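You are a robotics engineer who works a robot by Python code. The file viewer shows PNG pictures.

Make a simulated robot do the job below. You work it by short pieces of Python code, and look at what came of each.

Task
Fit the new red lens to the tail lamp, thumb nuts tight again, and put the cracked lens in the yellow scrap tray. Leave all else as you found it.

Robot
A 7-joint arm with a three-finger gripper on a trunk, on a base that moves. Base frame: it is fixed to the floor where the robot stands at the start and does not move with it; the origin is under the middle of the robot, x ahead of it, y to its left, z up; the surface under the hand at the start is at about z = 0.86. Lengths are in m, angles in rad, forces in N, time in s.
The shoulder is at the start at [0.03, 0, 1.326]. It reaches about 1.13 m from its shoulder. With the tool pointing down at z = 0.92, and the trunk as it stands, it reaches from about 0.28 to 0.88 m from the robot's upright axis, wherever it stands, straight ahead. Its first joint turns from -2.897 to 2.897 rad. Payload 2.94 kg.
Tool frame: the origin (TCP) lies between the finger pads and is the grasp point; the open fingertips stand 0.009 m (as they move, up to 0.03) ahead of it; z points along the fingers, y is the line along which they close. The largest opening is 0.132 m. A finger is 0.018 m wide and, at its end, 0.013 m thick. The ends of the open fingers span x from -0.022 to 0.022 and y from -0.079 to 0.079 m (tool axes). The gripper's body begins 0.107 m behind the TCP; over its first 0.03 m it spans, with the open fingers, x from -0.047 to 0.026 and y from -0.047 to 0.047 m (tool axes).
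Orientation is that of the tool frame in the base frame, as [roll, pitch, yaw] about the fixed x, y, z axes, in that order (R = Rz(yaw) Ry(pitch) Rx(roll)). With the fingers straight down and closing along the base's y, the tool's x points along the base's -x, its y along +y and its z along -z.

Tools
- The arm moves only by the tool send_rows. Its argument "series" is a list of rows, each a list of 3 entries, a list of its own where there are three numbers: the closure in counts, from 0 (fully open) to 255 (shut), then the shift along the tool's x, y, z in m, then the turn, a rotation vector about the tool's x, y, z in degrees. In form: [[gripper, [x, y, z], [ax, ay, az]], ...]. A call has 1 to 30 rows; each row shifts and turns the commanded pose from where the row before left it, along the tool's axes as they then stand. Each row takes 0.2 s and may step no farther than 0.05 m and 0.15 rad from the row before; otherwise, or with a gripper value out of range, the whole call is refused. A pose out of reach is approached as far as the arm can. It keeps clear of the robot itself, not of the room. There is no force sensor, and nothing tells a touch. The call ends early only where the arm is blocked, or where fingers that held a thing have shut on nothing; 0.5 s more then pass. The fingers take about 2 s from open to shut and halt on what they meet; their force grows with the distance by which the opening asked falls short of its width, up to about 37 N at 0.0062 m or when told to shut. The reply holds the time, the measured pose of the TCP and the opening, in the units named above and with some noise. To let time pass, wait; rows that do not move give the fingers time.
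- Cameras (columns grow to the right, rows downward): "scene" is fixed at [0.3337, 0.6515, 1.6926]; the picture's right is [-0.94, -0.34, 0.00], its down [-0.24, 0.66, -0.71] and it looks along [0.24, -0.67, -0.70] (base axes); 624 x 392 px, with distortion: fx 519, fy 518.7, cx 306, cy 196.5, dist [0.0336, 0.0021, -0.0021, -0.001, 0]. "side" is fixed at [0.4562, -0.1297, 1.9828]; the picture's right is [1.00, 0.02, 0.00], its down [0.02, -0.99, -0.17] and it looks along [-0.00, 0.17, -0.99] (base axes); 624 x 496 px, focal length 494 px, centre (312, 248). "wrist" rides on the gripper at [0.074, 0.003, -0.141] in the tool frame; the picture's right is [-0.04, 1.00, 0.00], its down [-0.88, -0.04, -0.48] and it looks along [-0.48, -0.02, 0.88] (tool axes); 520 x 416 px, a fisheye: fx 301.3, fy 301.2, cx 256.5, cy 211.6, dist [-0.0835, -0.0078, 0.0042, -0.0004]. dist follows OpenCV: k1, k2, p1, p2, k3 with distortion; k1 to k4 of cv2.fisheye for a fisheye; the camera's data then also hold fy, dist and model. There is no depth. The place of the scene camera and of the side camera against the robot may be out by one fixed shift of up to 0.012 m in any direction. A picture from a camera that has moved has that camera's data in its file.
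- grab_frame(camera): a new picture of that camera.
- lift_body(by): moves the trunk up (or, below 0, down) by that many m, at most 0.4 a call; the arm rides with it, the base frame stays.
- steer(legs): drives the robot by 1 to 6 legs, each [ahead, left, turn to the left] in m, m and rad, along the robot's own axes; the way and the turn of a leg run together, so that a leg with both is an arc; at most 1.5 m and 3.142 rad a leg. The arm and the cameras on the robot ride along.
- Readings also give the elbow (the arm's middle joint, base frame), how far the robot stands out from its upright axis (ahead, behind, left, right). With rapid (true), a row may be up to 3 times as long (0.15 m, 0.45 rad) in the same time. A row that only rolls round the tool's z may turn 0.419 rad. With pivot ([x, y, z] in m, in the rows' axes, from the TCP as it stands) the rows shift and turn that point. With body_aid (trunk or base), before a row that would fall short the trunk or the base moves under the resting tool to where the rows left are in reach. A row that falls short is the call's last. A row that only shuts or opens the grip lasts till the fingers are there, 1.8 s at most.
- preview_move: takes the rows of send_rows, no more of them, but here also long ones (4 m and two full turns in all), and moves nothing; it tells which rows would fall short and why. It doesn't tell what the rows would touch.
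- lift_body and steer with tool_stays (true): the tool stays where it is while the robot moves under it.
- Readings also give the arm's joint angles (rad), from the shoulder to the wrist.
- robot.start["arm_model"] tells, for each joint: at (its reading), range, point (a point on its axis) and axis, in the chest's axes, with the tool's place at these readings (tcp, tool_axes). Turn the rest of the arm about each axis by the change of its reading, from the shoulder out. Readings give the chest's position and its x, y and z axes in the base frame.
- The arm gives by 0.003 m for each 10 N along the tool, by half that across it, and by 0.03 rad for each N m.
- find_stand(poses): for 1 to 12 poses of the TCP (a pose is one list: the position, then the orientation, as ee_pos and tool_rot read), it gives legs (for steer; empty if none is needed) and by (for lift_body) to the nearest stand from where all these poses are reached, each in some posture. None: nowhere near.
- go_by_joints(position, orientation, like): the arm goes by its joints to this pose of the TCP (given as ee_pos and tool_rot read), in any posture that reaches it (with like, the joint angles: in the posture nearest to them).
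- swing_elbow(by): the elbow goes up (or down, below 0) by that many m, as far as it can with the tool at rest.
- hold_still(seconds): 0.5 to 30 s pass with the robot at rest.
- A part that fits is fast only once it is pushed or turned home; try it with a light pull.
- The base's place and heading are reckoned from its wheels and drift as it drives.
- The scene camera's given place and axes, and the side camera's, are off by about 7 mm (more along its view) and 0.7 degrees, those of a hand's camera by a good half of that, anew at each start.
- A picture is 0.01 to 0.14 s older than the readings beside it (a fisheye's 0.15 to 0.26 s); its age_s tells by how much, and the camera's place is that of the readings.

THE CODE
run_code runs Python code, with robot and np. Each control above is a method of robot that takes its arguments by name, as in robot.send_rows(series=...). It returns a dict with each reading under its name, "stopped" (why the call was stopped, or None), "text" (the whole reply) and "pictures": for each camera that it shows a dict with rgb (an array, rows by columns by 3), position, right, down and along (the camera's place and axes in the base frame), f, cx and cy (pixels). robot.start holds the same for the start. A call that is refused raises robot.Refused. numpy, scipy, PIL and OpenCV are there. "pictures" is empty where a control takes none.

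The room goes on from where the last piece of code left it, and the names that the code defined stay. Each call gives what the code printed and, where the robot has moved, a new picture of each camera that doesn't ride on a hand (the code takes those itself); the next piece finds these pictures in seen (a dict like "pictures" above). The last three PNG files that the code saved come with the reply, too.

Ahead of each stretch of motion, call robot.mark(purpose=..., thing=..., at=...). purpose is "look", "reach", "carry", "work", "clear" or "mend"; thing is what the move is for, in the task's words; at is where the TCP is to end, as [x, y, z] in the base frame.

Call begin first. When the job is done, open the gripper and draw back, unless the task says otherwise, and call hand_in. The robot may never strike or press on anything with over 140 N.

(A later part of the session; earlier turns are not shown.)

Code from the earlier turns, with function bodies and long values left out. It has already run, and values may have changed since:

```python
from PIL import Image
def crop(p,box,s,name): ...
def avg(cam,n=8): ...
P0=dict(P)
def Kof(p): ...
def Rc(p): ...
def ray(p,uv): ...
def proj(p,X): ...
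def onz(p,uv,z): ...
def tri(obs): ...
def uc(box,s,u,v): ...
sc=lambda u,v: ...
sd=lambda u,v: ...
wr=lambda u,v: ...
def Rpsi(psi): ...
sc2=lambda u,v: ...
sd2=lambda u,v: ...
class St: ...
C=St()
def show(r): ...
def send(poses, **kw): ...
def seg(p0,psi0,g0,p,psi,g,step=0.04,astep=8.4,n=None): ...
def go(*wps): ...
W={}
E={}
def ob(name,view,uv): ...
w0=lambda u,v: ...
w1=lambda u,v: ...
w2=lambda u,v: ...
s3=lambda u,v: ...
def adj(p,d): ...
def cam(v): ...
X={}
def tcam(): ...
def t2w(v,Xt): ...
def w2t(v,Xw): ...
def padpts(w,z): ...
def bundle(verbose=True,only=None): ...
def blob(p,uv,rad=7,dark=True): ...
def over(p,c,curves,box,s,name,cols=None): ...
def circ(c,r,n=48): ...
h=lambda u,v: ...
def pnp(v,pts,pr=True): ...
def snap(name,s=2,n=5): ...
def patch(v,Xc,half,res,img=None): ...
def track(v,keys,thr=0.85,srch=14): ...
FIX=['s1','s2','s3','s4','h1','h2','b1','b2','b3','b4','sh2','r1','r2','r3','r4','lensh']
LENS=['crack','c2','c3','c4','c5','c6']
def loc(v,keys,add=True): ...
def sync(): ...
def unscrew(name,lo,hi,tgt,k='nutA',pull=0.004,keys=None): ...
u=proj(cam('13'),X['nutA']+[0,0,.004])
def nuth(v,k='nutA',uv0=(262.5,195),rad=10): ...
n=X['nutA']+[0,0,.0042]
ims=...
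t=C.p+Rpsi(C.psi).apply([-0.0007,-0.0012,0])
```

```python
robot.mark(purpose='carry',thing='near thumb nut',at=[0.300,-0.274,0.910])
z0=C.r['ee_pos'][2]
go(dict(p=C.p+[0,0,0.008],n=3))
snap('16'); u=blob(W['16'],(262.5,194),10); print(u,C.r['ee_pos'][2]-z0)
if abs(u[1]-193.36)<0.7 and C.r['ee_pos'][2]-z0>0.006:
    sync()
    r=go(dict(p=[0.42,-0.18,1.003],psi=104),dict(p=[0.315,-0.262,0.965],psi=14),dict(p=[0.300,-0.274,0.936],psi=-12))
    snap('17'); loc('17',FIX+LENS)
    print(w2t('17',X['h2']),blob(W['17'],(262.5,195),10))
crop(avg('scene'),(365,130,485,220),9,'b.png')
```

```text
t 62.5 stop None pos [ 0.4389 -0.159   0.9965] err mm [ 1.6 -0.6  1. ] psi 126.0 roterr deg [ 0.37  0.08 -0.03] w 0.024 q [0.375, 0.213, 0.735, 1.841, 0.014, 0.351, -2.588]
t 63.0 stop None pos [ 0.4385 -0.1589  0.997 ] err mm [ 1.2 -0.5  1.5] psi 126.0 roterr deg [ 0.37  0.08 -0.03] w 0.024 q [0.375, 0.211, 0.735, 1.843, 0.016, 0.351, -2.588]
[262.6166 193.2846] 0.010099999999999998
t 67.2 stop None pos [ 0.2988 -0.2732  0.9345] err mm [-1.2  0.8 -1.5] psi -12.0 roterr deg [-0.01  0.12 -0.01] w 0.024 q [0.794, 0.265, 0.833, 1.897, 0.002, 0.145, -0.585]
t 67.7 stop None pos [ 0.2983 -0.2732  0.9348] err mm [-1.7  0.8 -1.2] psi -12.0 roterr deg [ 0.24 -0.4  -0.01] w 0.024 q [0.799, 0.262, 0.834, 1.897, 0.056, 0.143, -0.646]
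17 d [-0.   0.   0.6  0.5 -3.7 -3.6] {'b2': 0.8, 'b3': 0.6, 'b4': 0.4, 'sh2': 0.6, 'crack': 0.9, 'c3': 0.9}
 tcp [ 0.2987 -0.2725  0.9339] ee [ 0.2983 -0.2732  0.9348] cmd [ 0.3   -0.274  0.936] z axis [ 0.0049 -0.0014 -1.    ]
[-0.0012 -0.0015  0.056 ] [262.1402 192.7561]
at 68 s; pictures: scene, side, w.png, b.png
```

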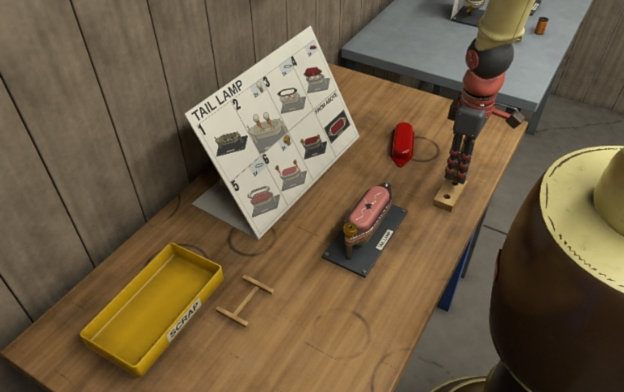

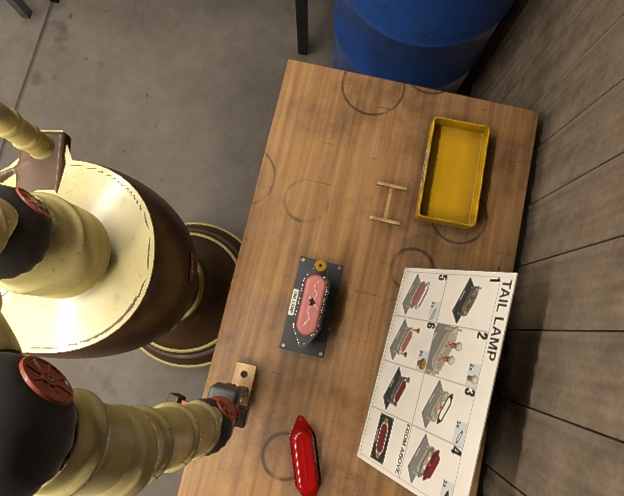

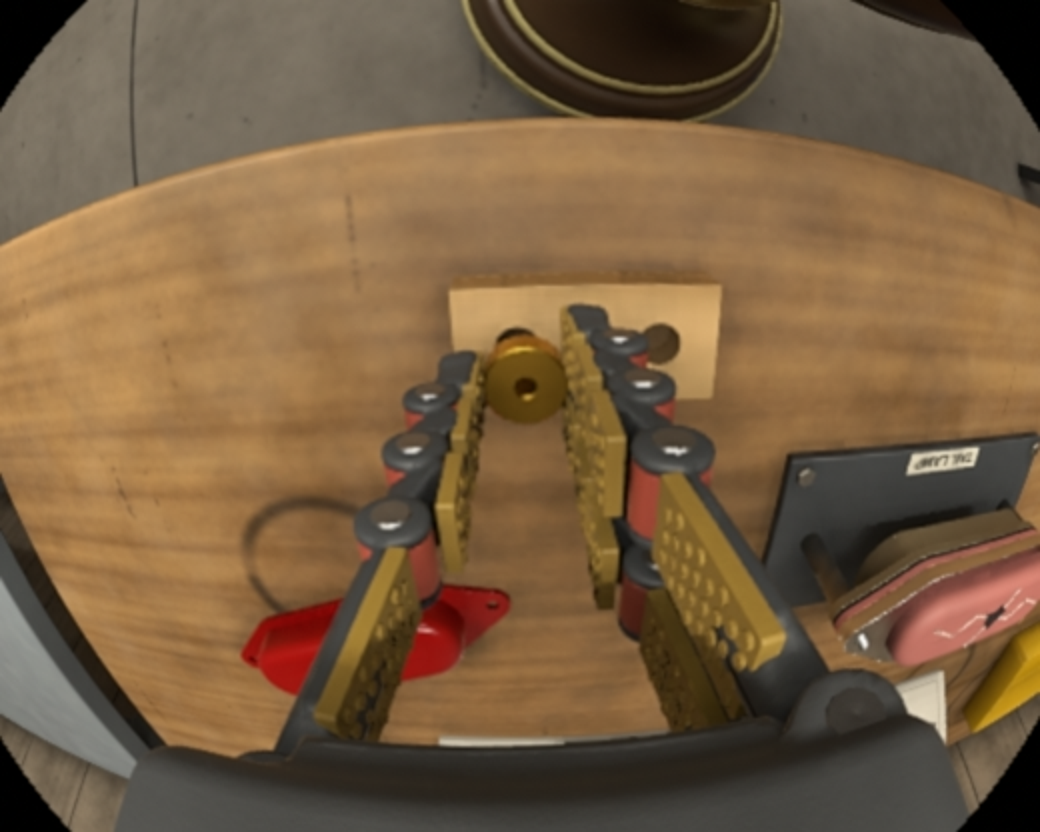

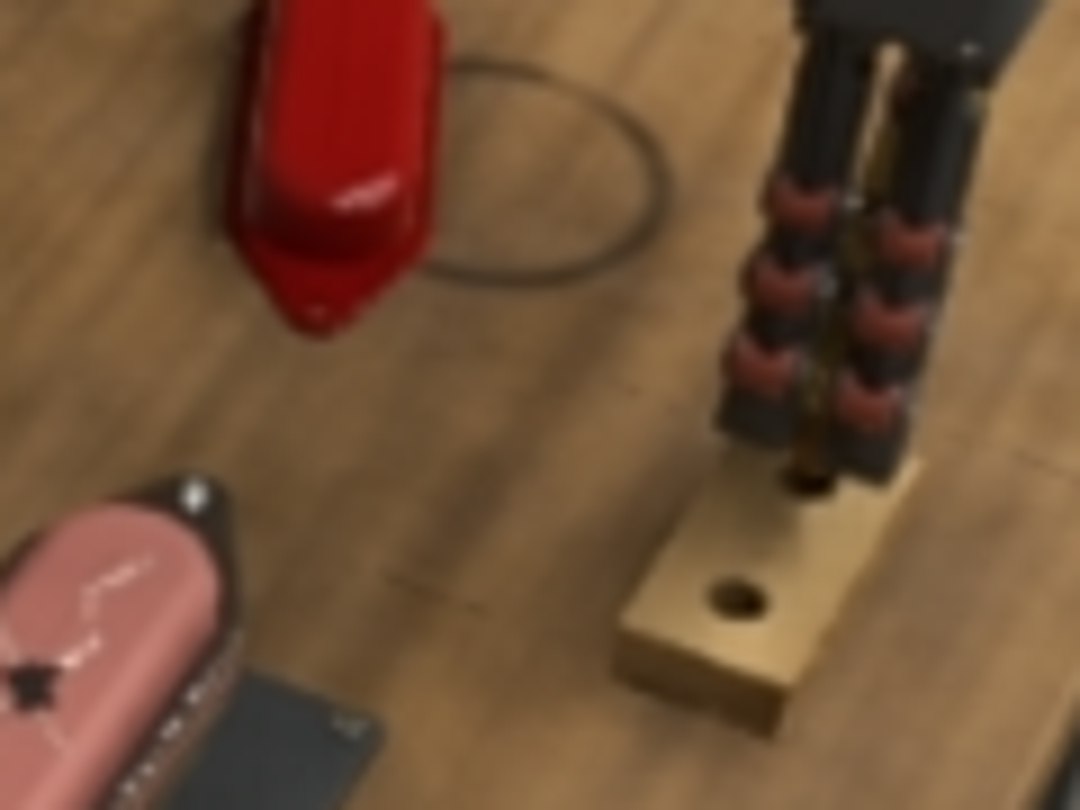

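```python
over(W['17'],cam('17'),[circ(X['h2'],.0075),circ(X['h1'],.0075)],(215,125,375,225),7,'a.png')
t=C.p+Rpsi(C.psi).apply([-0.0011,-0.002,0])
go(dict(p=t-[0,0,0.005],n=1),dict(p=t-[0,0,0.0225],n=4))
snap('18'); loc('18',FIX+LENS); print(w2t('18',X['h2']),blob(W['18'],(262.5,195),10))
crop(W['17'],(370,200,520,350),7,'b.png')
```

```text
t 69.1 stop None pos [ 0.2992 -0.275   0.9122] err mm [-1.5  1.2 -1.3] psi -12.0 roterr deg [ 0.13 -0.38 -0.01] w 0.024 q [0.801, 0.314, 0.855, 1.855, 0.068, 0.112, -0.66]
t 69.6 stop None pos [ 0.299  -0.2759  0.9123] err mm [-1.7  0.3 -1.2] psi -12.0 roterr deg [ 0.24 -0.4  -0.01] w 0.024 q [0.803, 0.314, 0.855, 1.854, 0.068, 0.113, -0.661]
18 d [ 0.3  0.4 -0.9  0.4  0.2 -2.3] {'b2': 0.6, 'b3': 0.4, 'b4': 0.5, 'crack': 1.0, 'c3': 0.8}
 tcp [ 0.3    -0.2763  0.9123] ee [ 0.299  -0.2759  0.9123] cmd [ 0.3007 -0.2762  0.9135] z axis [ 0.0054  0.0019 -1.    ]
[0.0007 0.0018 0.0345] [262.1608 192.7614]
at 70 s; pictures: scene, side, a.png, w.png, b.png
```

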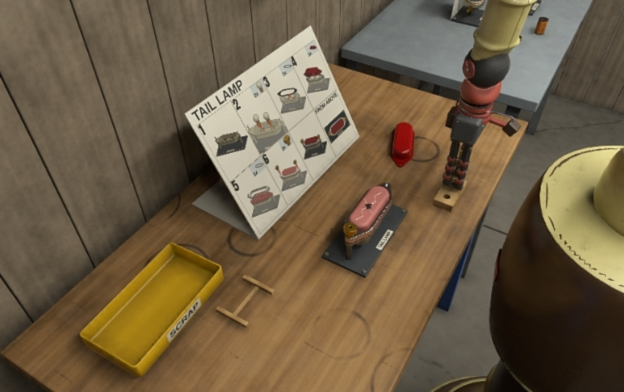

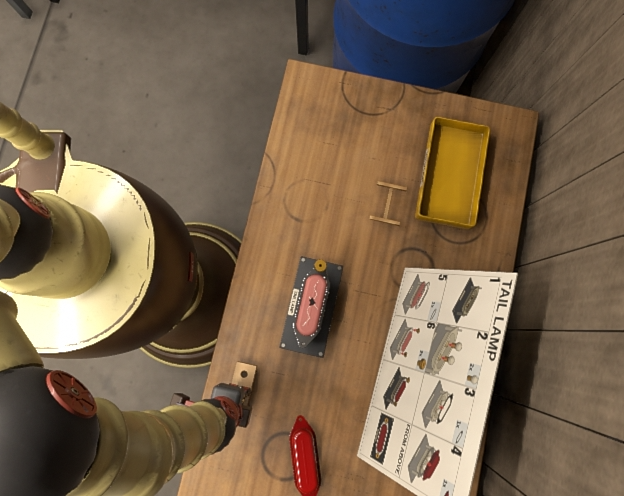

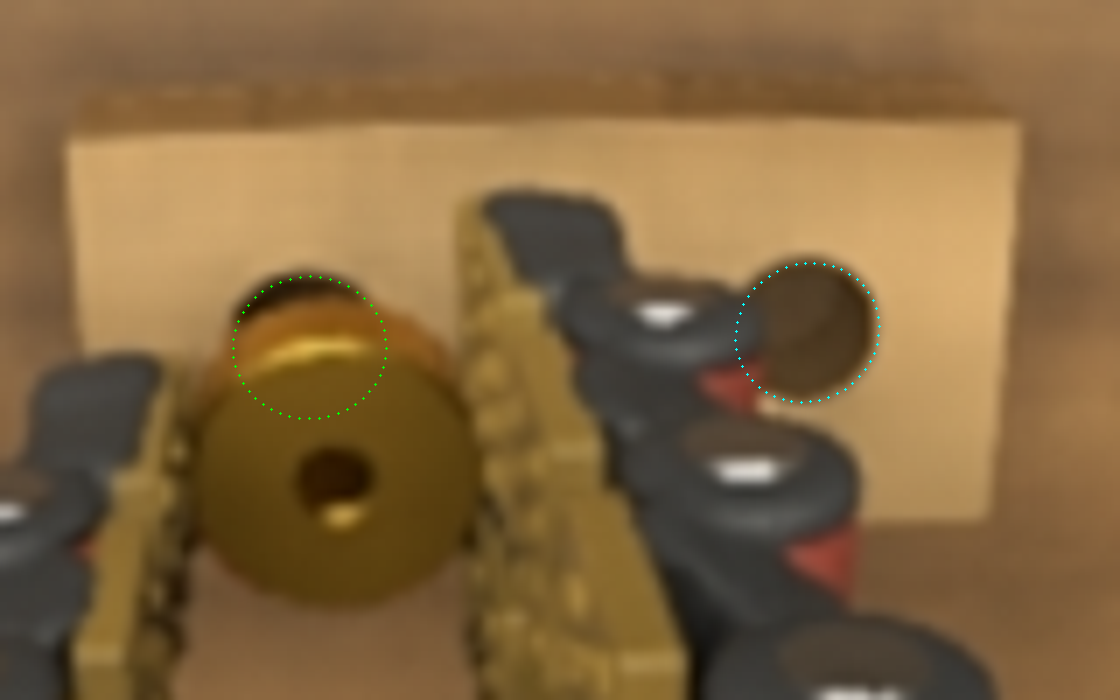

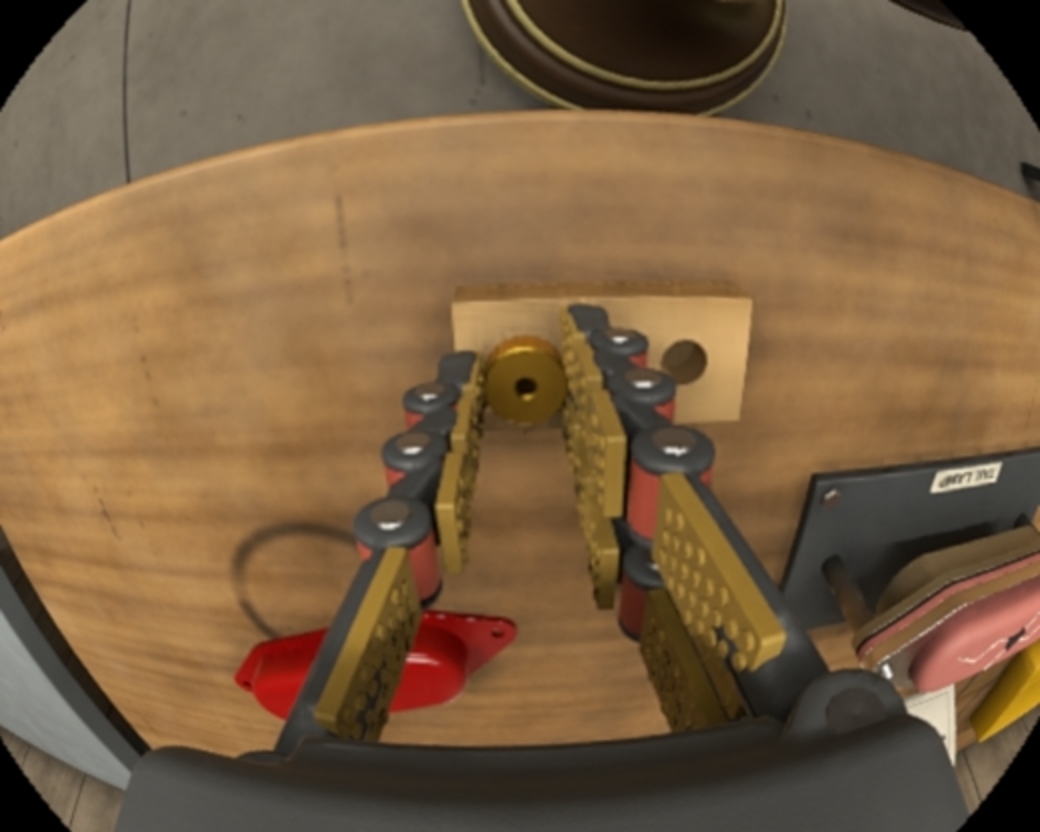

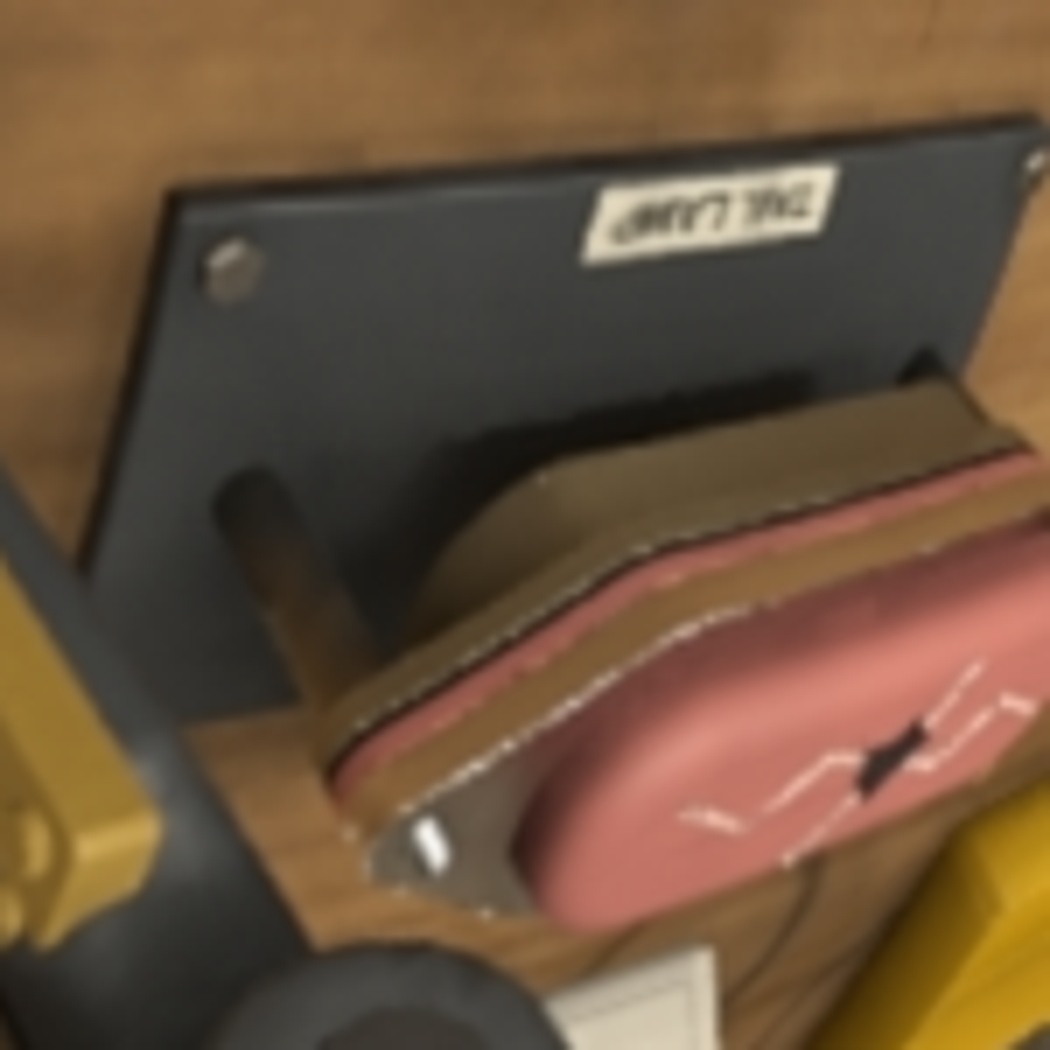

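```python
robot.mark(purpose='clear',thing='near thumb nut',at=[0.300,-0.275,0.935])
go(dict(g=190,n=1),dict(p=C.p+[0,0,0.025],psi=-20,n=1))
robot.mark(purpose='reach',thing='far thumb nut',at=[0.472,0.0024,0.980])
go(dict(p=[0.35,-0.20,1.0],psi=-62),dict(p=[0.46,-0.015,1.01],psi=-146),dict(p=[0.4728,0.002,0.997],psi=-162))
snap('19'); loc('19',FIX+LENS); u=proj(cam('19'),X['nutB']); nuth('19','nutB',u); print(w2t('19',X['nutB']))
crop(avg('scene'),(365,130,485,220),9,'b.png')
```

```text
t 71.4 stop None pos [ 0.2998 -0.2756  0.9372] err mm [-0.9  0.6 -1.3] psi -20.0 roterr deg [ 0.21 -0.2   0.26] w 0.0334 q [0.803, 0.269, 0.819, 1.895, 0.045, 0.155, -0.503]
t 76.1 stop None pos [0.4731 0.0039 0.997 ] err mm [0.3 1.9 0. ] psi -162.0 roterr deg [-0.05 -0.32  0.22] w 0.0334 q [-0.003, 0.257, 0.667, 1.88, 0.002, 0.328, 2.827]
t 76.6 stop None pos [0.4731 0.0039 0.997 ] err mm [0.3 1.9 0. ] psi -162.0 roterr deg [-0.05 -0.32  0.22] w 0.0334 q [-0.003, 0.257, 0.667, 1.88, 0.002, 0.33, 2.827]
19 d [-0.4 -0.2  0.9  0.5  2.2 -3.3] {'b1': 1.2, 'r2': 0.1, 'lensh': 0.6, 'c3': 5.8, 'c5': 0.6}
 tcp [0.473  0.0027 0.9969] ee [0.4731 0.0039 0.997 ] cmd [0.4728 0.002  0.997 ] z axis [ 0.0052  0.0002 -1.    ]
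19 [260.8102 184.1416] nut rel [-0.06  0.2   0.5 ] in tool [-1.3 -0.3 38.9]
[-0.0013 -0.0001  0.0394]
at 77 s; pictures: scene, side, w.png, b.png
```

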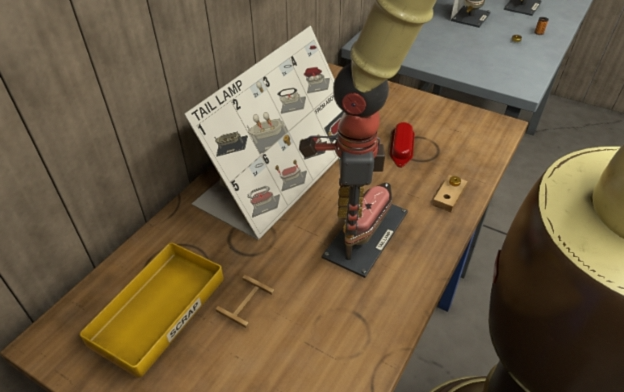

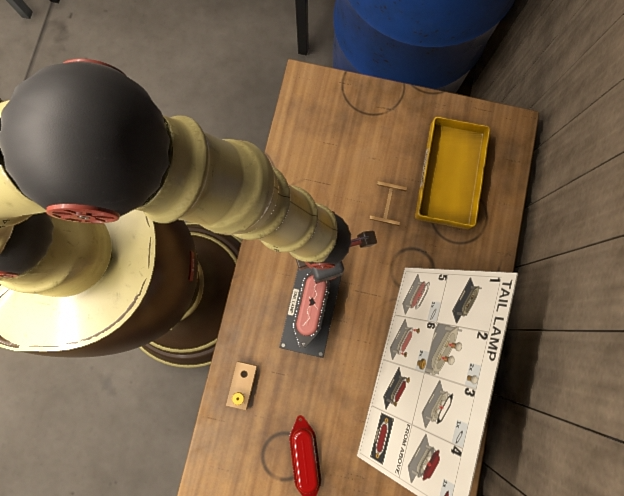

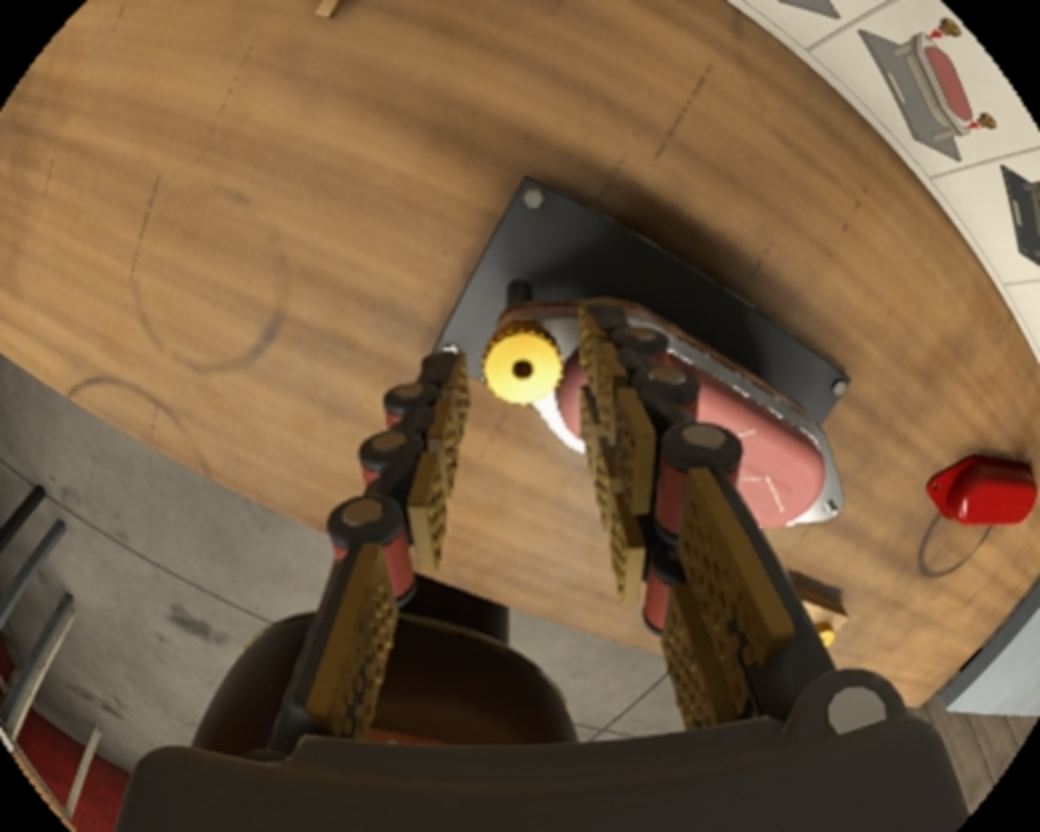

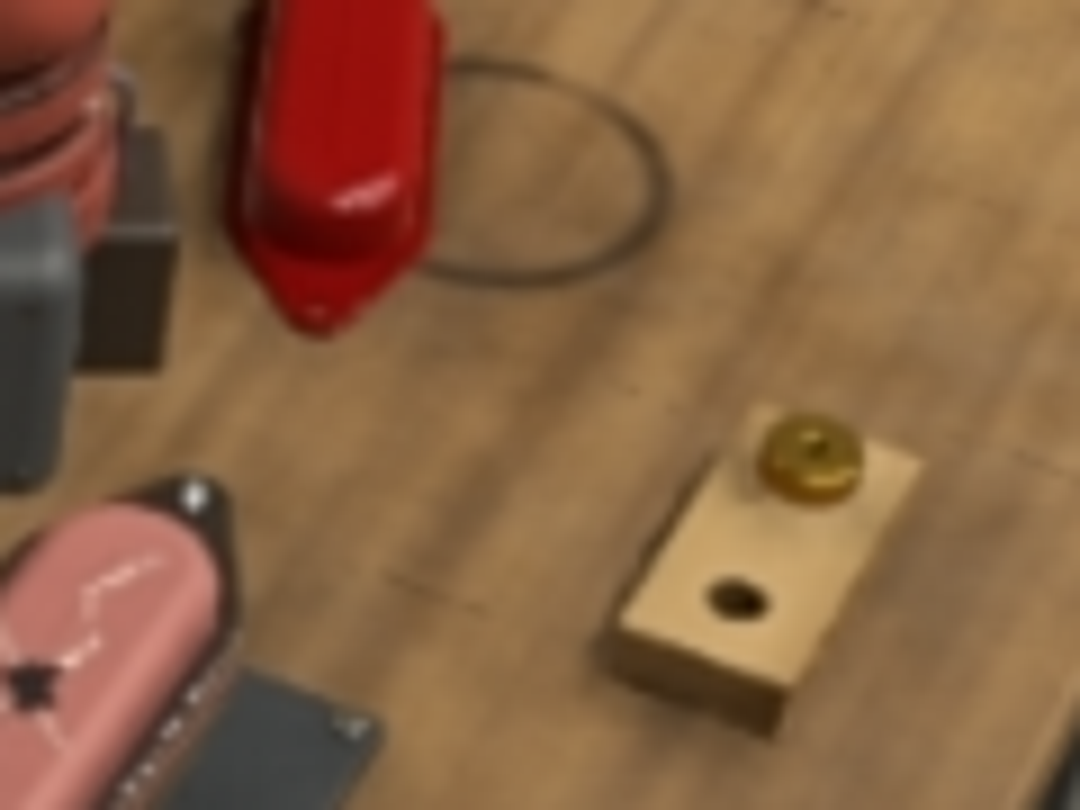

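```python
p=W['19']
for k,uv in dict(nutB=(260.81,184.14),s3=blob(p,h(533,198),8,False),s4=h(840.5,386.5),c1=h(785,514)).items(): ob(k,'19',uv)
t=C.p+Rpsi(C.psi).apply([-0.0012,-0.0007,0.0172])
go(dict(p=t,n=3),dict(n=1),dict(g=255,n=1))
snap('20'); loc('20',FIX+LENS); nuth('20','nutB')
def stroke(to,dz):
    s=np.sign(to-C.psi); mid=(to+C.psi)/2
    return go(dict(psi=mid-4*s,astep=23.9),dict(p=C.p+[0,0,dz],psi=mid+4*s,n=1),dict(psi=to,astep=23.9))
def rewind(to,g=255): return go(dict(g=192,n=1),dict(psi=to,astep=23.9),dict(n=1),dict(g=g,n=1))
u=blob(W['20'],(262.5,195),10)
if np.linalg.norm(u-[262.6,194.8])<2.5:
    robot.mark(purpose='work',thing='far thumb nut',at=[0.472,0.0024,0.984])
    stroke(162,0.0008); rewind(-162); stroke(162,0.0008); rewind(-162); stroke(162,0.0012)
    snap('21'); loc('21',FIX+LENS); nuth('21','nutB')
```

```text
t 78.5 stop None pos [0.4717 0.0025 0.9798] err mm [0.3 0.2 0. ] psi -162.0 roterr deg [-0.09 -0.21  0.22] w 0.024 q [-0.005, 0.288, 0.684, 1.864, -0.003, 0.298, 2.833]
t 79.0 stop None pos [0.4718 0.0025 0.9798] err mm [0.4 0.2 0. ] psi -162.0 roterr deg [-0.09 -0.21  0.22] w 0.0236 q [-0.005, 0.288, 0.684, 1.864, -0.003, 0.298, 2.833]
20 d [-0.1 -1.   0.3 -1.8  1.1 -2.9] {'s3': 0.2, 's4': 0.8, 'b1': 1.1, 'lensh': 0.3, 'c3': 0.3, 'c5': 0.1}
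 tcp [0.4714 0.002  0.9796] ee [0.4718 0.0025 0.9798] cmd [0.4714 0.0023 0.9798] z axis [ 0.0016 -0.0016 -1.    ]
20 [262.0104 193.1668] nut rel [ 0.14 -0.43  0.8 ] in tool [ 0.5  0.2 21.3]
t 82.4 stop None pos [0.4726 0.0038 0.9803] err mm [ 1.2  1.5 -0.3] psi 162.0 roterr deg [ 0.14 -0.23  0.12] w 0.0236 q [-0.002, 0.264, 0.719, 1.845, 0.016, 0.305, -2.841]
t 87.8 stop None pos [0.4711 0.0021 0.9809] err mm [-0.3 -0.2  0.3] psi -162.0 roterr deg [ 0.19 -0.12 -0.18] w 0.024 q [-0.002, 0.269, 0.712, 1.847, 0.016, 0.309, 2.817]
t 91.3 stop None pos [0.4715 0.0034 0.9801] err mm [ 0.1  1.1 -1.3] psi 162.0 roterr deg [ 0.13 -0.46 -0.1 ] w 0.024 q [-0.005, 0.241, 0.754, 1.824, 0.009, 0.314, -2.829]
t 96.4 stop None pos [0.4717 0.003  0.9803] err mm [ 0.3  0.7 -1.1] psi -162.0 roterr deg [ 0.16 -0.61 -0.01] w 0.024 q [-0.003, 0.244, 0.744, 1.831, 0.009, 0.307, 2.824]
t 99.9 stop None pos [0.4727 0.0034 0.9826] err mm [1.3 1.1 0. ] psi 162.0 roterr deg [ 0.13 -0.46  0.3 ] w 0.024 q [-0.003, 0.222, 0.778, 1.806, 0.009, 0.321, -2.838]
t 100.4 stop None pos [0.4727 0.0034 0.9826] err mm [1.3 1.1 0. ] psi 162.0 roterr deg [ 0.02 -0.43  0.3 ] w 0.024 q [-0.003, 0.222, 0.778, 1.806, 0.009, 0.321, -2.838]
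21 d [-1.3 -2.   0.6 -2.8  5.  -2. ] {'s3': 0.4, 's4': 0.2, 'h1': 0.2, 'b1': 0.7, 'b2': 2.1, 'b3': 0.1, 'b4': 0.4, 'r1': 0.1, 'r2': 0.3, 'r3': 0.2, 'r4': 1.3, 'lensh': 0.5, 'crack': 0.4, 'c3': 0.1, 'c4': 0.5, 'c5': 0.7}
 tcp [0.4723 0.0033 0.9808] ee [0.4727 0.0034 0.9826] cmd [0.4714 0.0023 0.9826] z axis [ 0.0037 -0.0005 -1.    ]
21 [262.6096 193.895 ] nut rel [0.14 0.44 1.51] in tool [-0.2  0.5 21.8]
at 100 s; pictures: scene, side, w.png
```

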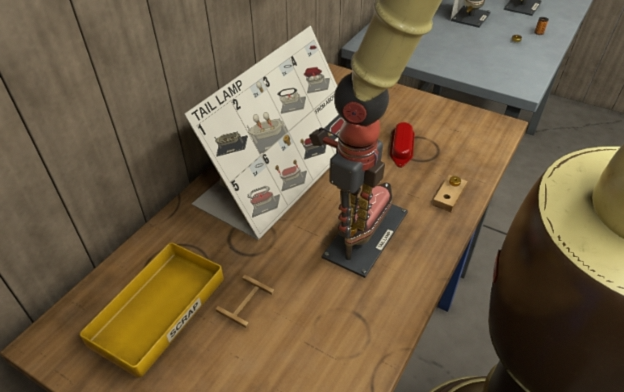

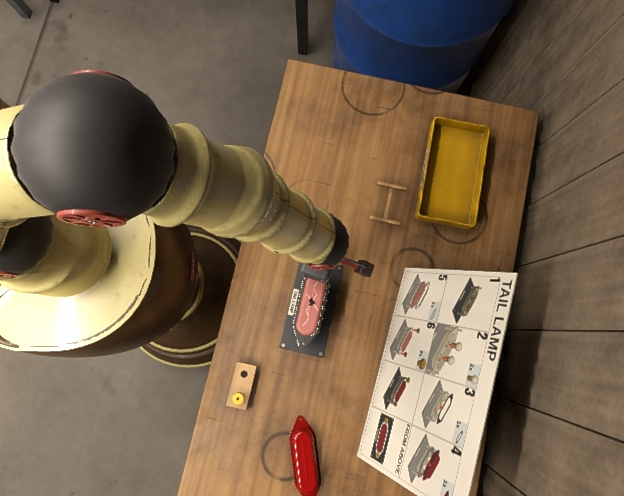

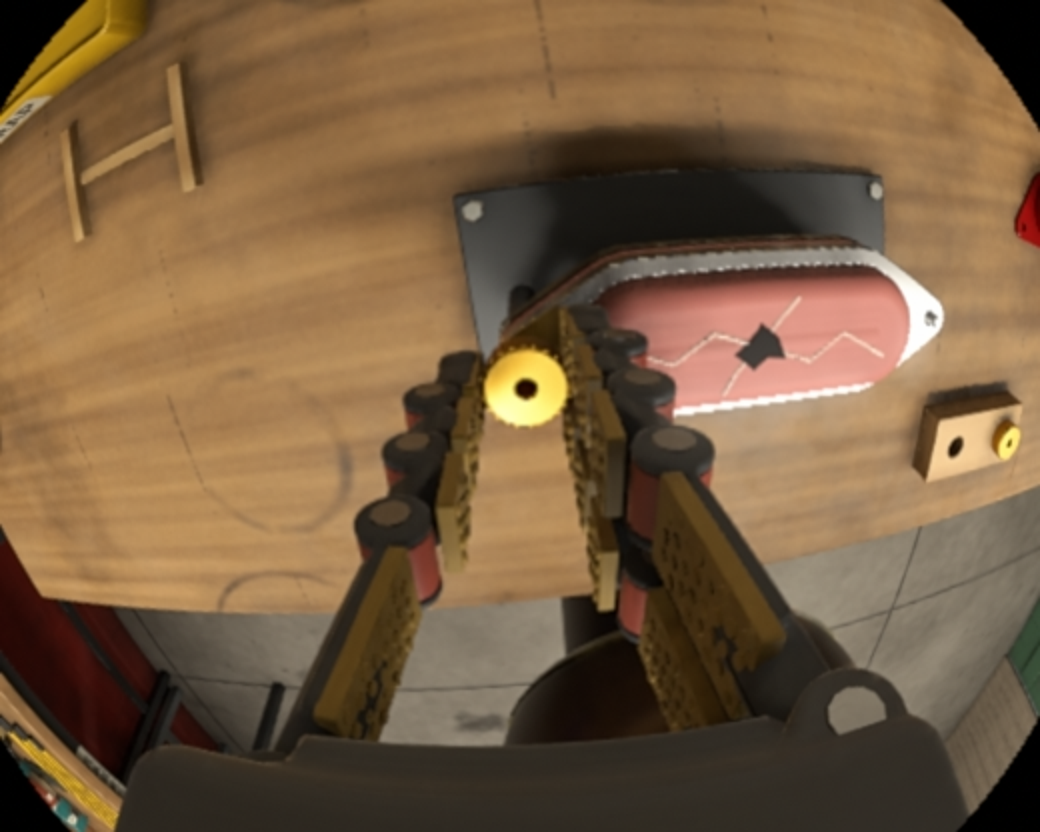

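```python
rewind(-162); z0=C.r['ee_pos'][2]
go(dict(psi=-4,astep=23.9),dict(p=C.p+[0,0,0.001],psi=4,n=1),dict(psi=154,astep=23.9),dict(p=C.p+[0,0,0.0035],psi=162,n=1))
snap('22'); loc('22',FIX+LENS,add=False); nuth('22','nutB'); print(C.r['ee_pos'][2]-z0)
E['22']={'scene':avg('scene',8)}
ims=[np.array(Image.fromarray(q['rgb']).crop((328,210,373,255)).resize((630,630),Image.BICUBIC)) for q in [P0['scene'],E['22']['scene']]]
Image.fromarray(np.hstack(ims)).save('b.png')
```

```text
t 105.6 stop None pos [0.4698 0.0021 0.9816] err mm [-1.6 -0.2 -1. ] psi -162.0 roterr deg [ 0.02 -0.36 -0.01] w 0.0246 q [-0.003, 0.23, 0.768, 1.817, 0.003, 0.316, 2.827]
t 109.3 stop None pos [0.4718 0.0038 0.9828] err mm [ 0.4  1.5 -3.3] psi 162.0 roterr deg [ 0.45 -0.21 -0.11] w 0.024 q [-0.002, 0.215, 0.789, 1.801, 0.023, 0.328, -2.847]
t 109.8 stop None pos [0.4719 0.0038 0.9829] err mm [ 0.5  1.5 -3.2] psi 162.0 roterr deg [ 0.34 -0.17  0.12] w 0.024 q [-0.002, 0.216, 0.789, 1.801, 0.023, 0.33, -2.848]
22 d [-1.3 -1.3  0.3 -2.6  3.5  0.3] {'s3': 0.4, 's4': 0.2, 'h1': 0.2, 'b1': 0.8, 'b2': 1.9, 'b3': 0.1, 'b4': 0.4, 'r1': 0.0, 'r2': 0.3, 'r3': 0.3, 'r4': 1.2, 'lensh': 0.4, 'crack': 0.6, 'c3': 0.2, 'c4': 0.3, 'c5': 0.5}
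 tcp [0.4709 0.0034 0.9807] ee [0.4719 0.0038 0.9829] cmd [0.4714 0.0023 0.9861] z axis [-0.0013  0.0036 -1.    ]
22 [262.2037 192.385 ] nut rel [0.12 0.37 2.45] in tool [ 1.3  0.3 20.8]
0.0012999999999999678
at 110 s; pictures: scene, side, w.png, b.png
```

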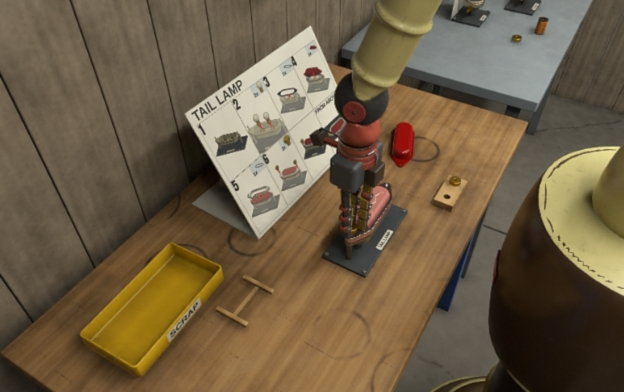

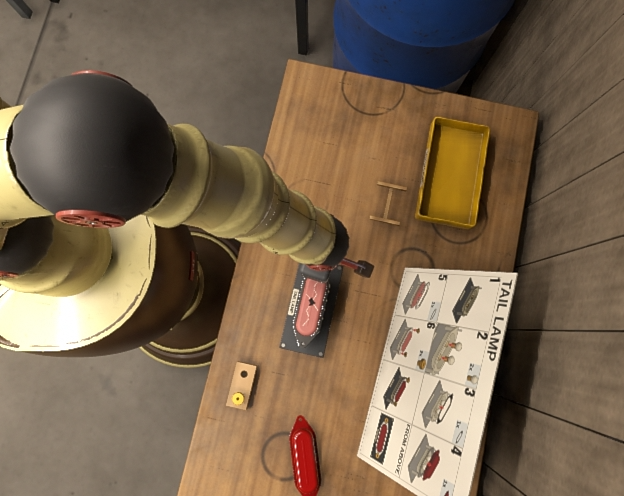

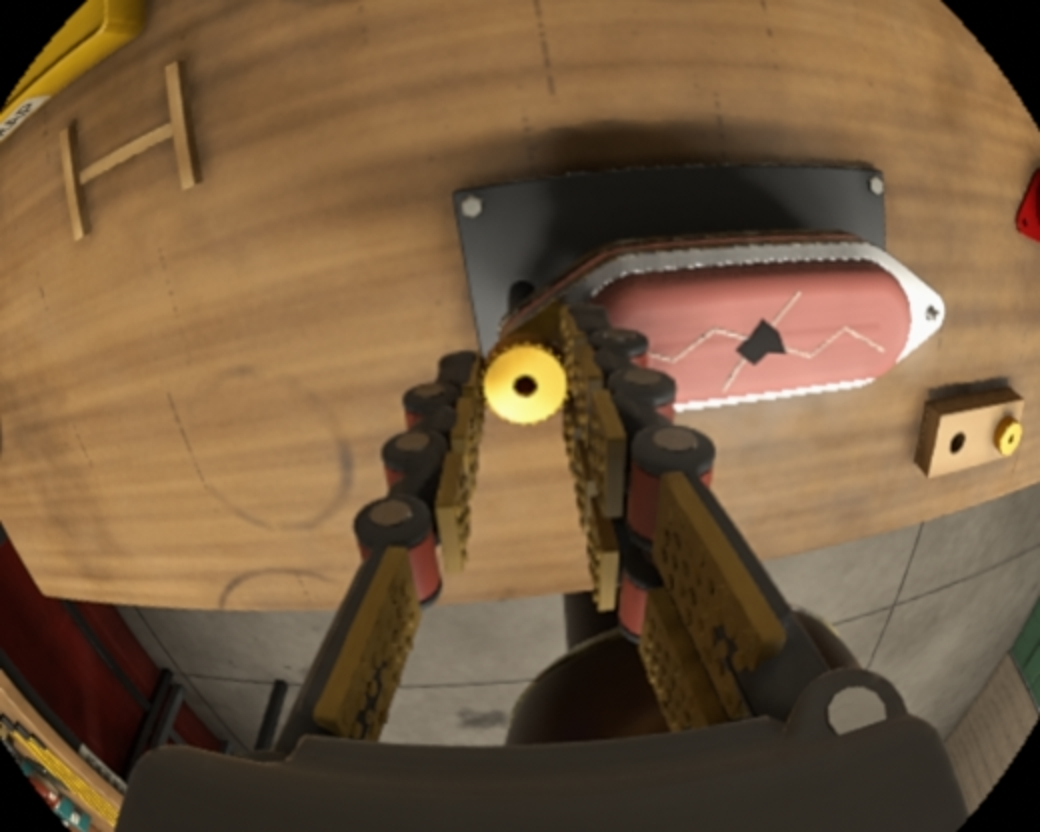

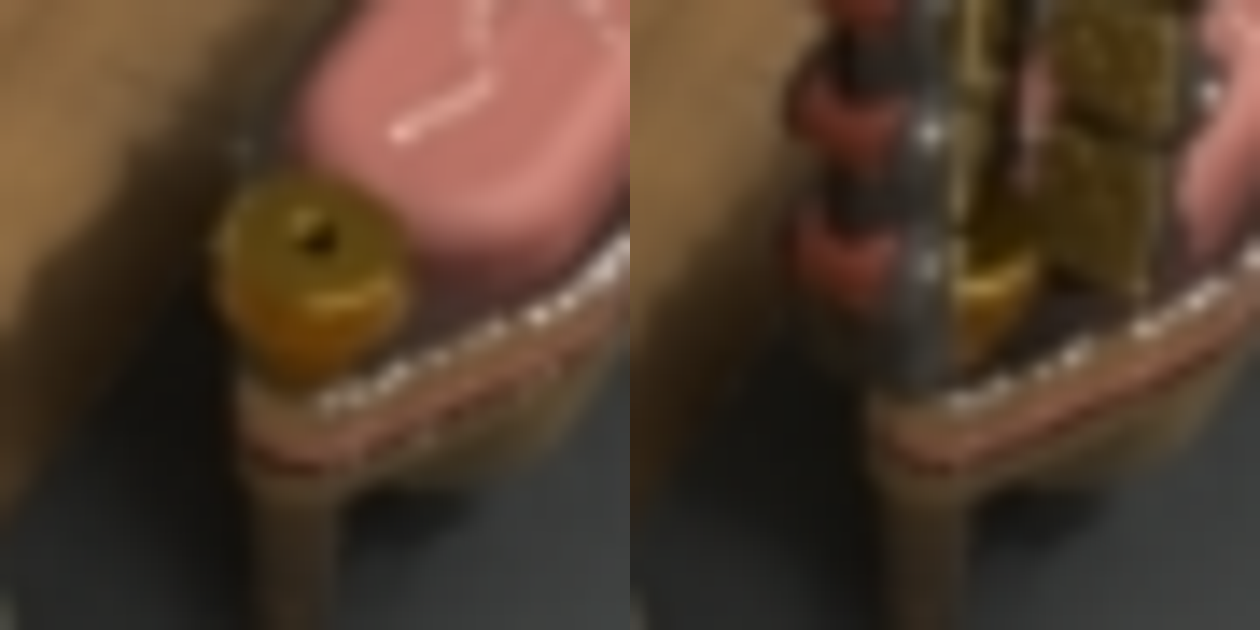

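```python
go(dict(g=192,n=1),dict(psi=-146,astep=23.9)); sync()
t=np.array([0.4720,0.0028,0.9828])
go(dict(p=t,psi=-162,n=2),dict(n=1),dict(g=255,n=1)); z0=C.r['ee_pos'][2]
snap('23'); u0=blob(W['23'],(262.5,194),10)
go(dict(psi=-84,astep=23.9),dict(p=t+[0,0,0.0015],psi=-76,n=1),dict(psi=138,astep=23.9),dict(p=t+[0,0,0.0055],psi=154,n=2))
snap('24'); loc('24',FIX+LENS,add=False); nuth('24','nutB'); print(u0,C.r['ee_pos'][2]-z0)
E['22']={'scene':avg('scene',8)}
ims=[np.array(Image.fromarray(q['rgb']).crop((328,210,373,255)).resize((630,630),Image.BICUBIC)) for q in [P0['scene'],E['22']['scene']]]
Image.fromarray(np.hstack(ims)).save('b.png')
```

```text
t 113.8 stop None pos [0.4695 0.0025 0.9858] err mm [-1.9  0.2 -0.3] psi -146.0 roterr deg [ 0.28 -0.36 -0.08] w 0.0328 q [-0.002, 0.218, 0.773, 1.815, 0.012, 0.325, 2.538]
t 115.7 stop None pos [0.4743 0.0033 0.9823] err mm [ 2.3  0.5 -0.5] psi -162.0 roterr deg [-0.09 -0.21 -0.07] w 0.0241 q [-0.007, 0.23, 0.77, 1.805, -0.002, 0.328, 2.836]
t 116.2 stop None pos [0.4743 0.0032 0.9823] err mm [ 2.3  0.4 -0.5] psi -162.0 roterr deg [-0.09 -0.21 -0.07] w 0.0241 q [-0.005, 0.23, 0.77, 1.805, -0.002, 0.328, 2.836]
t 119.9 stop None pos [0.4738 0.0039 0.9869] err mm [ 1.8  1.1 -1.4] psi 154.0 roterr deg [-0.17 -0.3   0.16] w 0.0241 q [-0.007, 0.206, 0.787, 1.796, 0.0, 0.342, -2.684]
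t 120.4 stop None pos [0.4736 0.0035 0.9866] err mm [ 1.6  0.7 -1.7] psi 154.0 roterr deg [-0.17 -0.3   0.04] w 0.0241 q [-0.005, 0.206, 0.787, 1.796, 0.0, 0.34, -2.683]
24 d [-2.3 -1.8  0.8 -3.   5.3 -2.8] {'s3': 0.4, 's4': 0.2, 'h1': 0.3, 'b3': 0.1, 'b4': 0.4, 'r1': 0.0, 'r2': 0.3, 'r3': 0.1, 'r4': 1.3, 'lensh': 0.4, 'crack': 0.4, 'c3': 0.1, 'c4': 0.4, 'c5': 0.5}
 tcp [0.4741 0.0031 0.9861] ee [0.4736 0.0035 0.9866] cmd [0.472  0.0028 0.9883] z axis [ 0.0018 -0.0028 -1.    ]
24 [262.4075 196.2955] nut rel [0.54 1.12 6.66] in tool [-1.8  0.3 21.9]
[262.1106 196.9441] 0.0043000000000000815
at 120 s; pictures: scene, side, w.png, b.png
```

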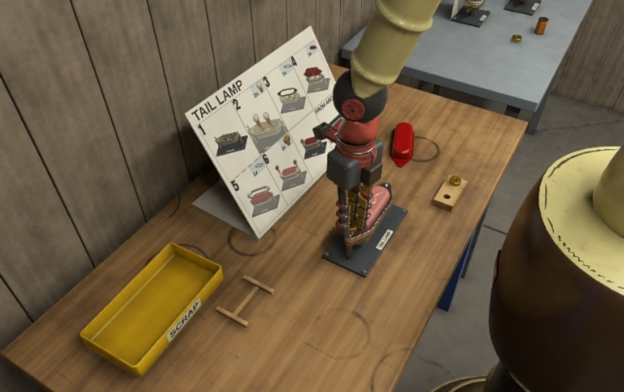

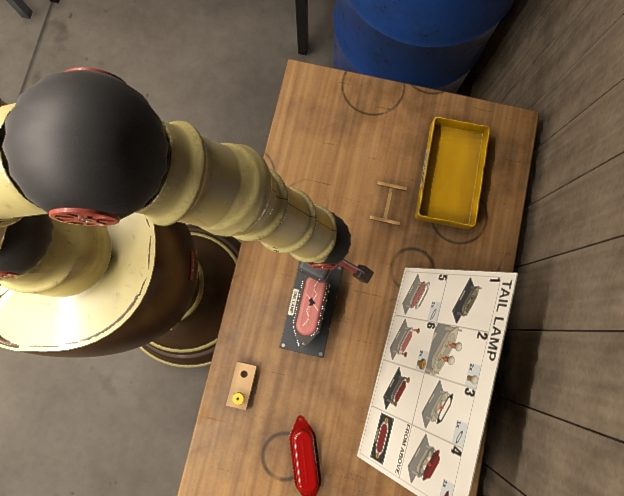

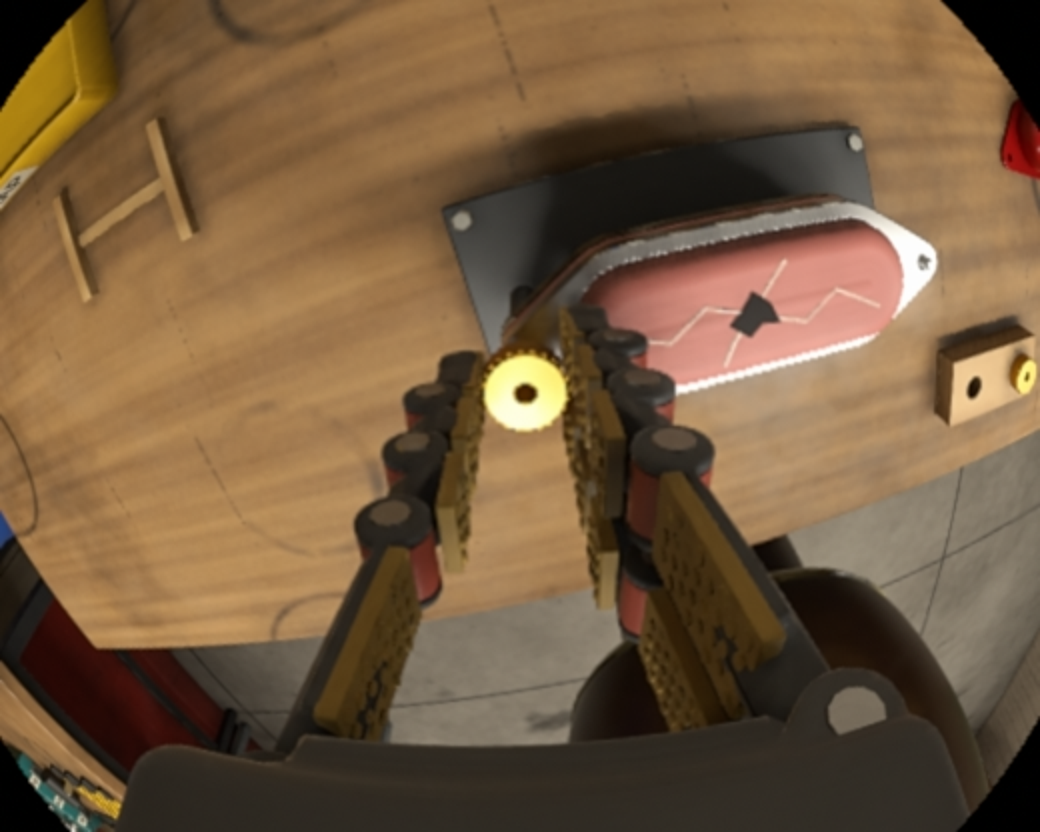

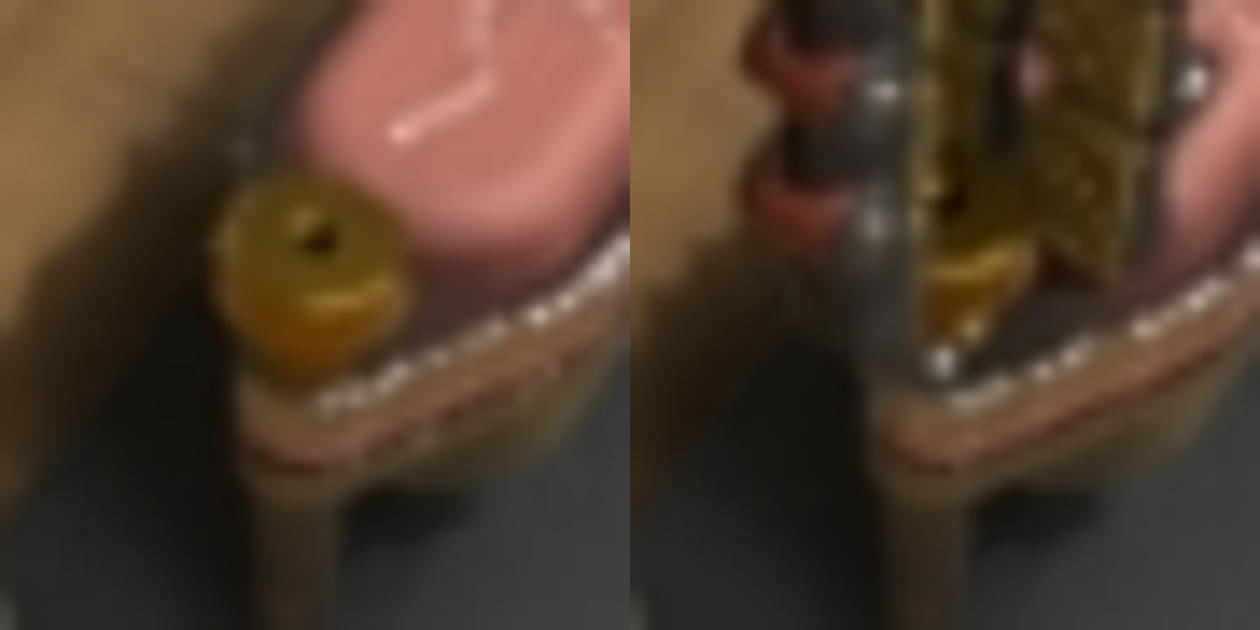

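```python
robot.mark(purpose='carry',thing='far thumb nut',at=[0.310,-0.2255,0.911])
z0=C.r['ee_pos'][2]
go(dict(p=C.p+[0,0,0.009],psi=160,n=3))
snap('25'); u=blob(W['25'],(262.5,194),10); print(u,C.r['ee_pos'][2]-z0)
if abs(u[1]-196.3)<0.7 and C.r['ee_pos'][2]-z0>0.006:
    sync()
    tg=X['h1']+Rpsi(78).apply([0.0018,-0.0003,-0.057])
    r=go(dict(p=[0.445,-0.015,1.012],psi=146),dict(p=[0.335,-0.19,0.985],psi=94),dict(p=tg,psi=78,n=3))
    snap('26'); loc('26',FIX+LENS)
    print(w2t('26',X['h1']),blob(W['26'],(262.5,195),10))
    over(W['26'],cam('26'),[circ(X['h1'],.0075),circ(X['h2']+[0,0,.01],.012),np.array([X['b%d'%i] for i in (1,2,3,4)])],(180,90,350,280),5,'a.png')
crop(avg('scene'),(365,130,485,220),9,'b.png')
```

```text
t 121.4 stop None pos [0.4738 0.0048 0.9966] err mm [ 1.8  2.  -0.7] psi 160.0 roterr deg [ 0.3  -0.11  0.  ] w 0.0241 q [-0.005, 0.194, 0.777, 1.801, 0.017, 0.365, -2.805]
t 121.9 stop None pos [0.474  0.0047 0.9965] err mm [ 2.   1.9 -0.8] psi 160.0 roterr deg [ 0.3  -0.11  0.  ] w 0.0241 q [-0.005, 0.194, 0.777, 1.801, 0.017, 0.365, -2.803]
[262.4006 196.2913] 0.00990000000000002
t 125.4 stop None pos [ 0.3086 -0.2298  0.9322] err mm [-1.7 -2.5 -2.6] psi 78.0 roterr deg [ 0.27 -0.09  0.36] w 0.0241 q [0.695, 0.199, 0.911, 1.901, 0.052, 0.129, -2.114]
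t 125.9 stop None pos [ 0.3087 -0.2301  0.9322] err mm [-1.6 -2.8 -2.6] psi 78.0 roterr deg [ 0.27 -0.09  0.36] w 0.0241 q [0.696, 0.199, 0.911, 1.899, 0.054, 0.129, -2.117]
26 d [-0.5 -1.6 -0.9  0.6 -0.2 -0. ] {'b1': 0.1, 'b2': 0.0}
 tcp [ 0.3097 -0.2314  0.9333] ee [ 0.3087 -0.2301  0.9322] cmd [ 0.3103 -0.2273  0.9348] z axis [ 0.0036  0.0045 -1.    ]
[-0.0056  0.0007  0.0555] [264.0556 192.6174]
at 126 s; pictures: scene, side, w.png, a.png, b.png
```

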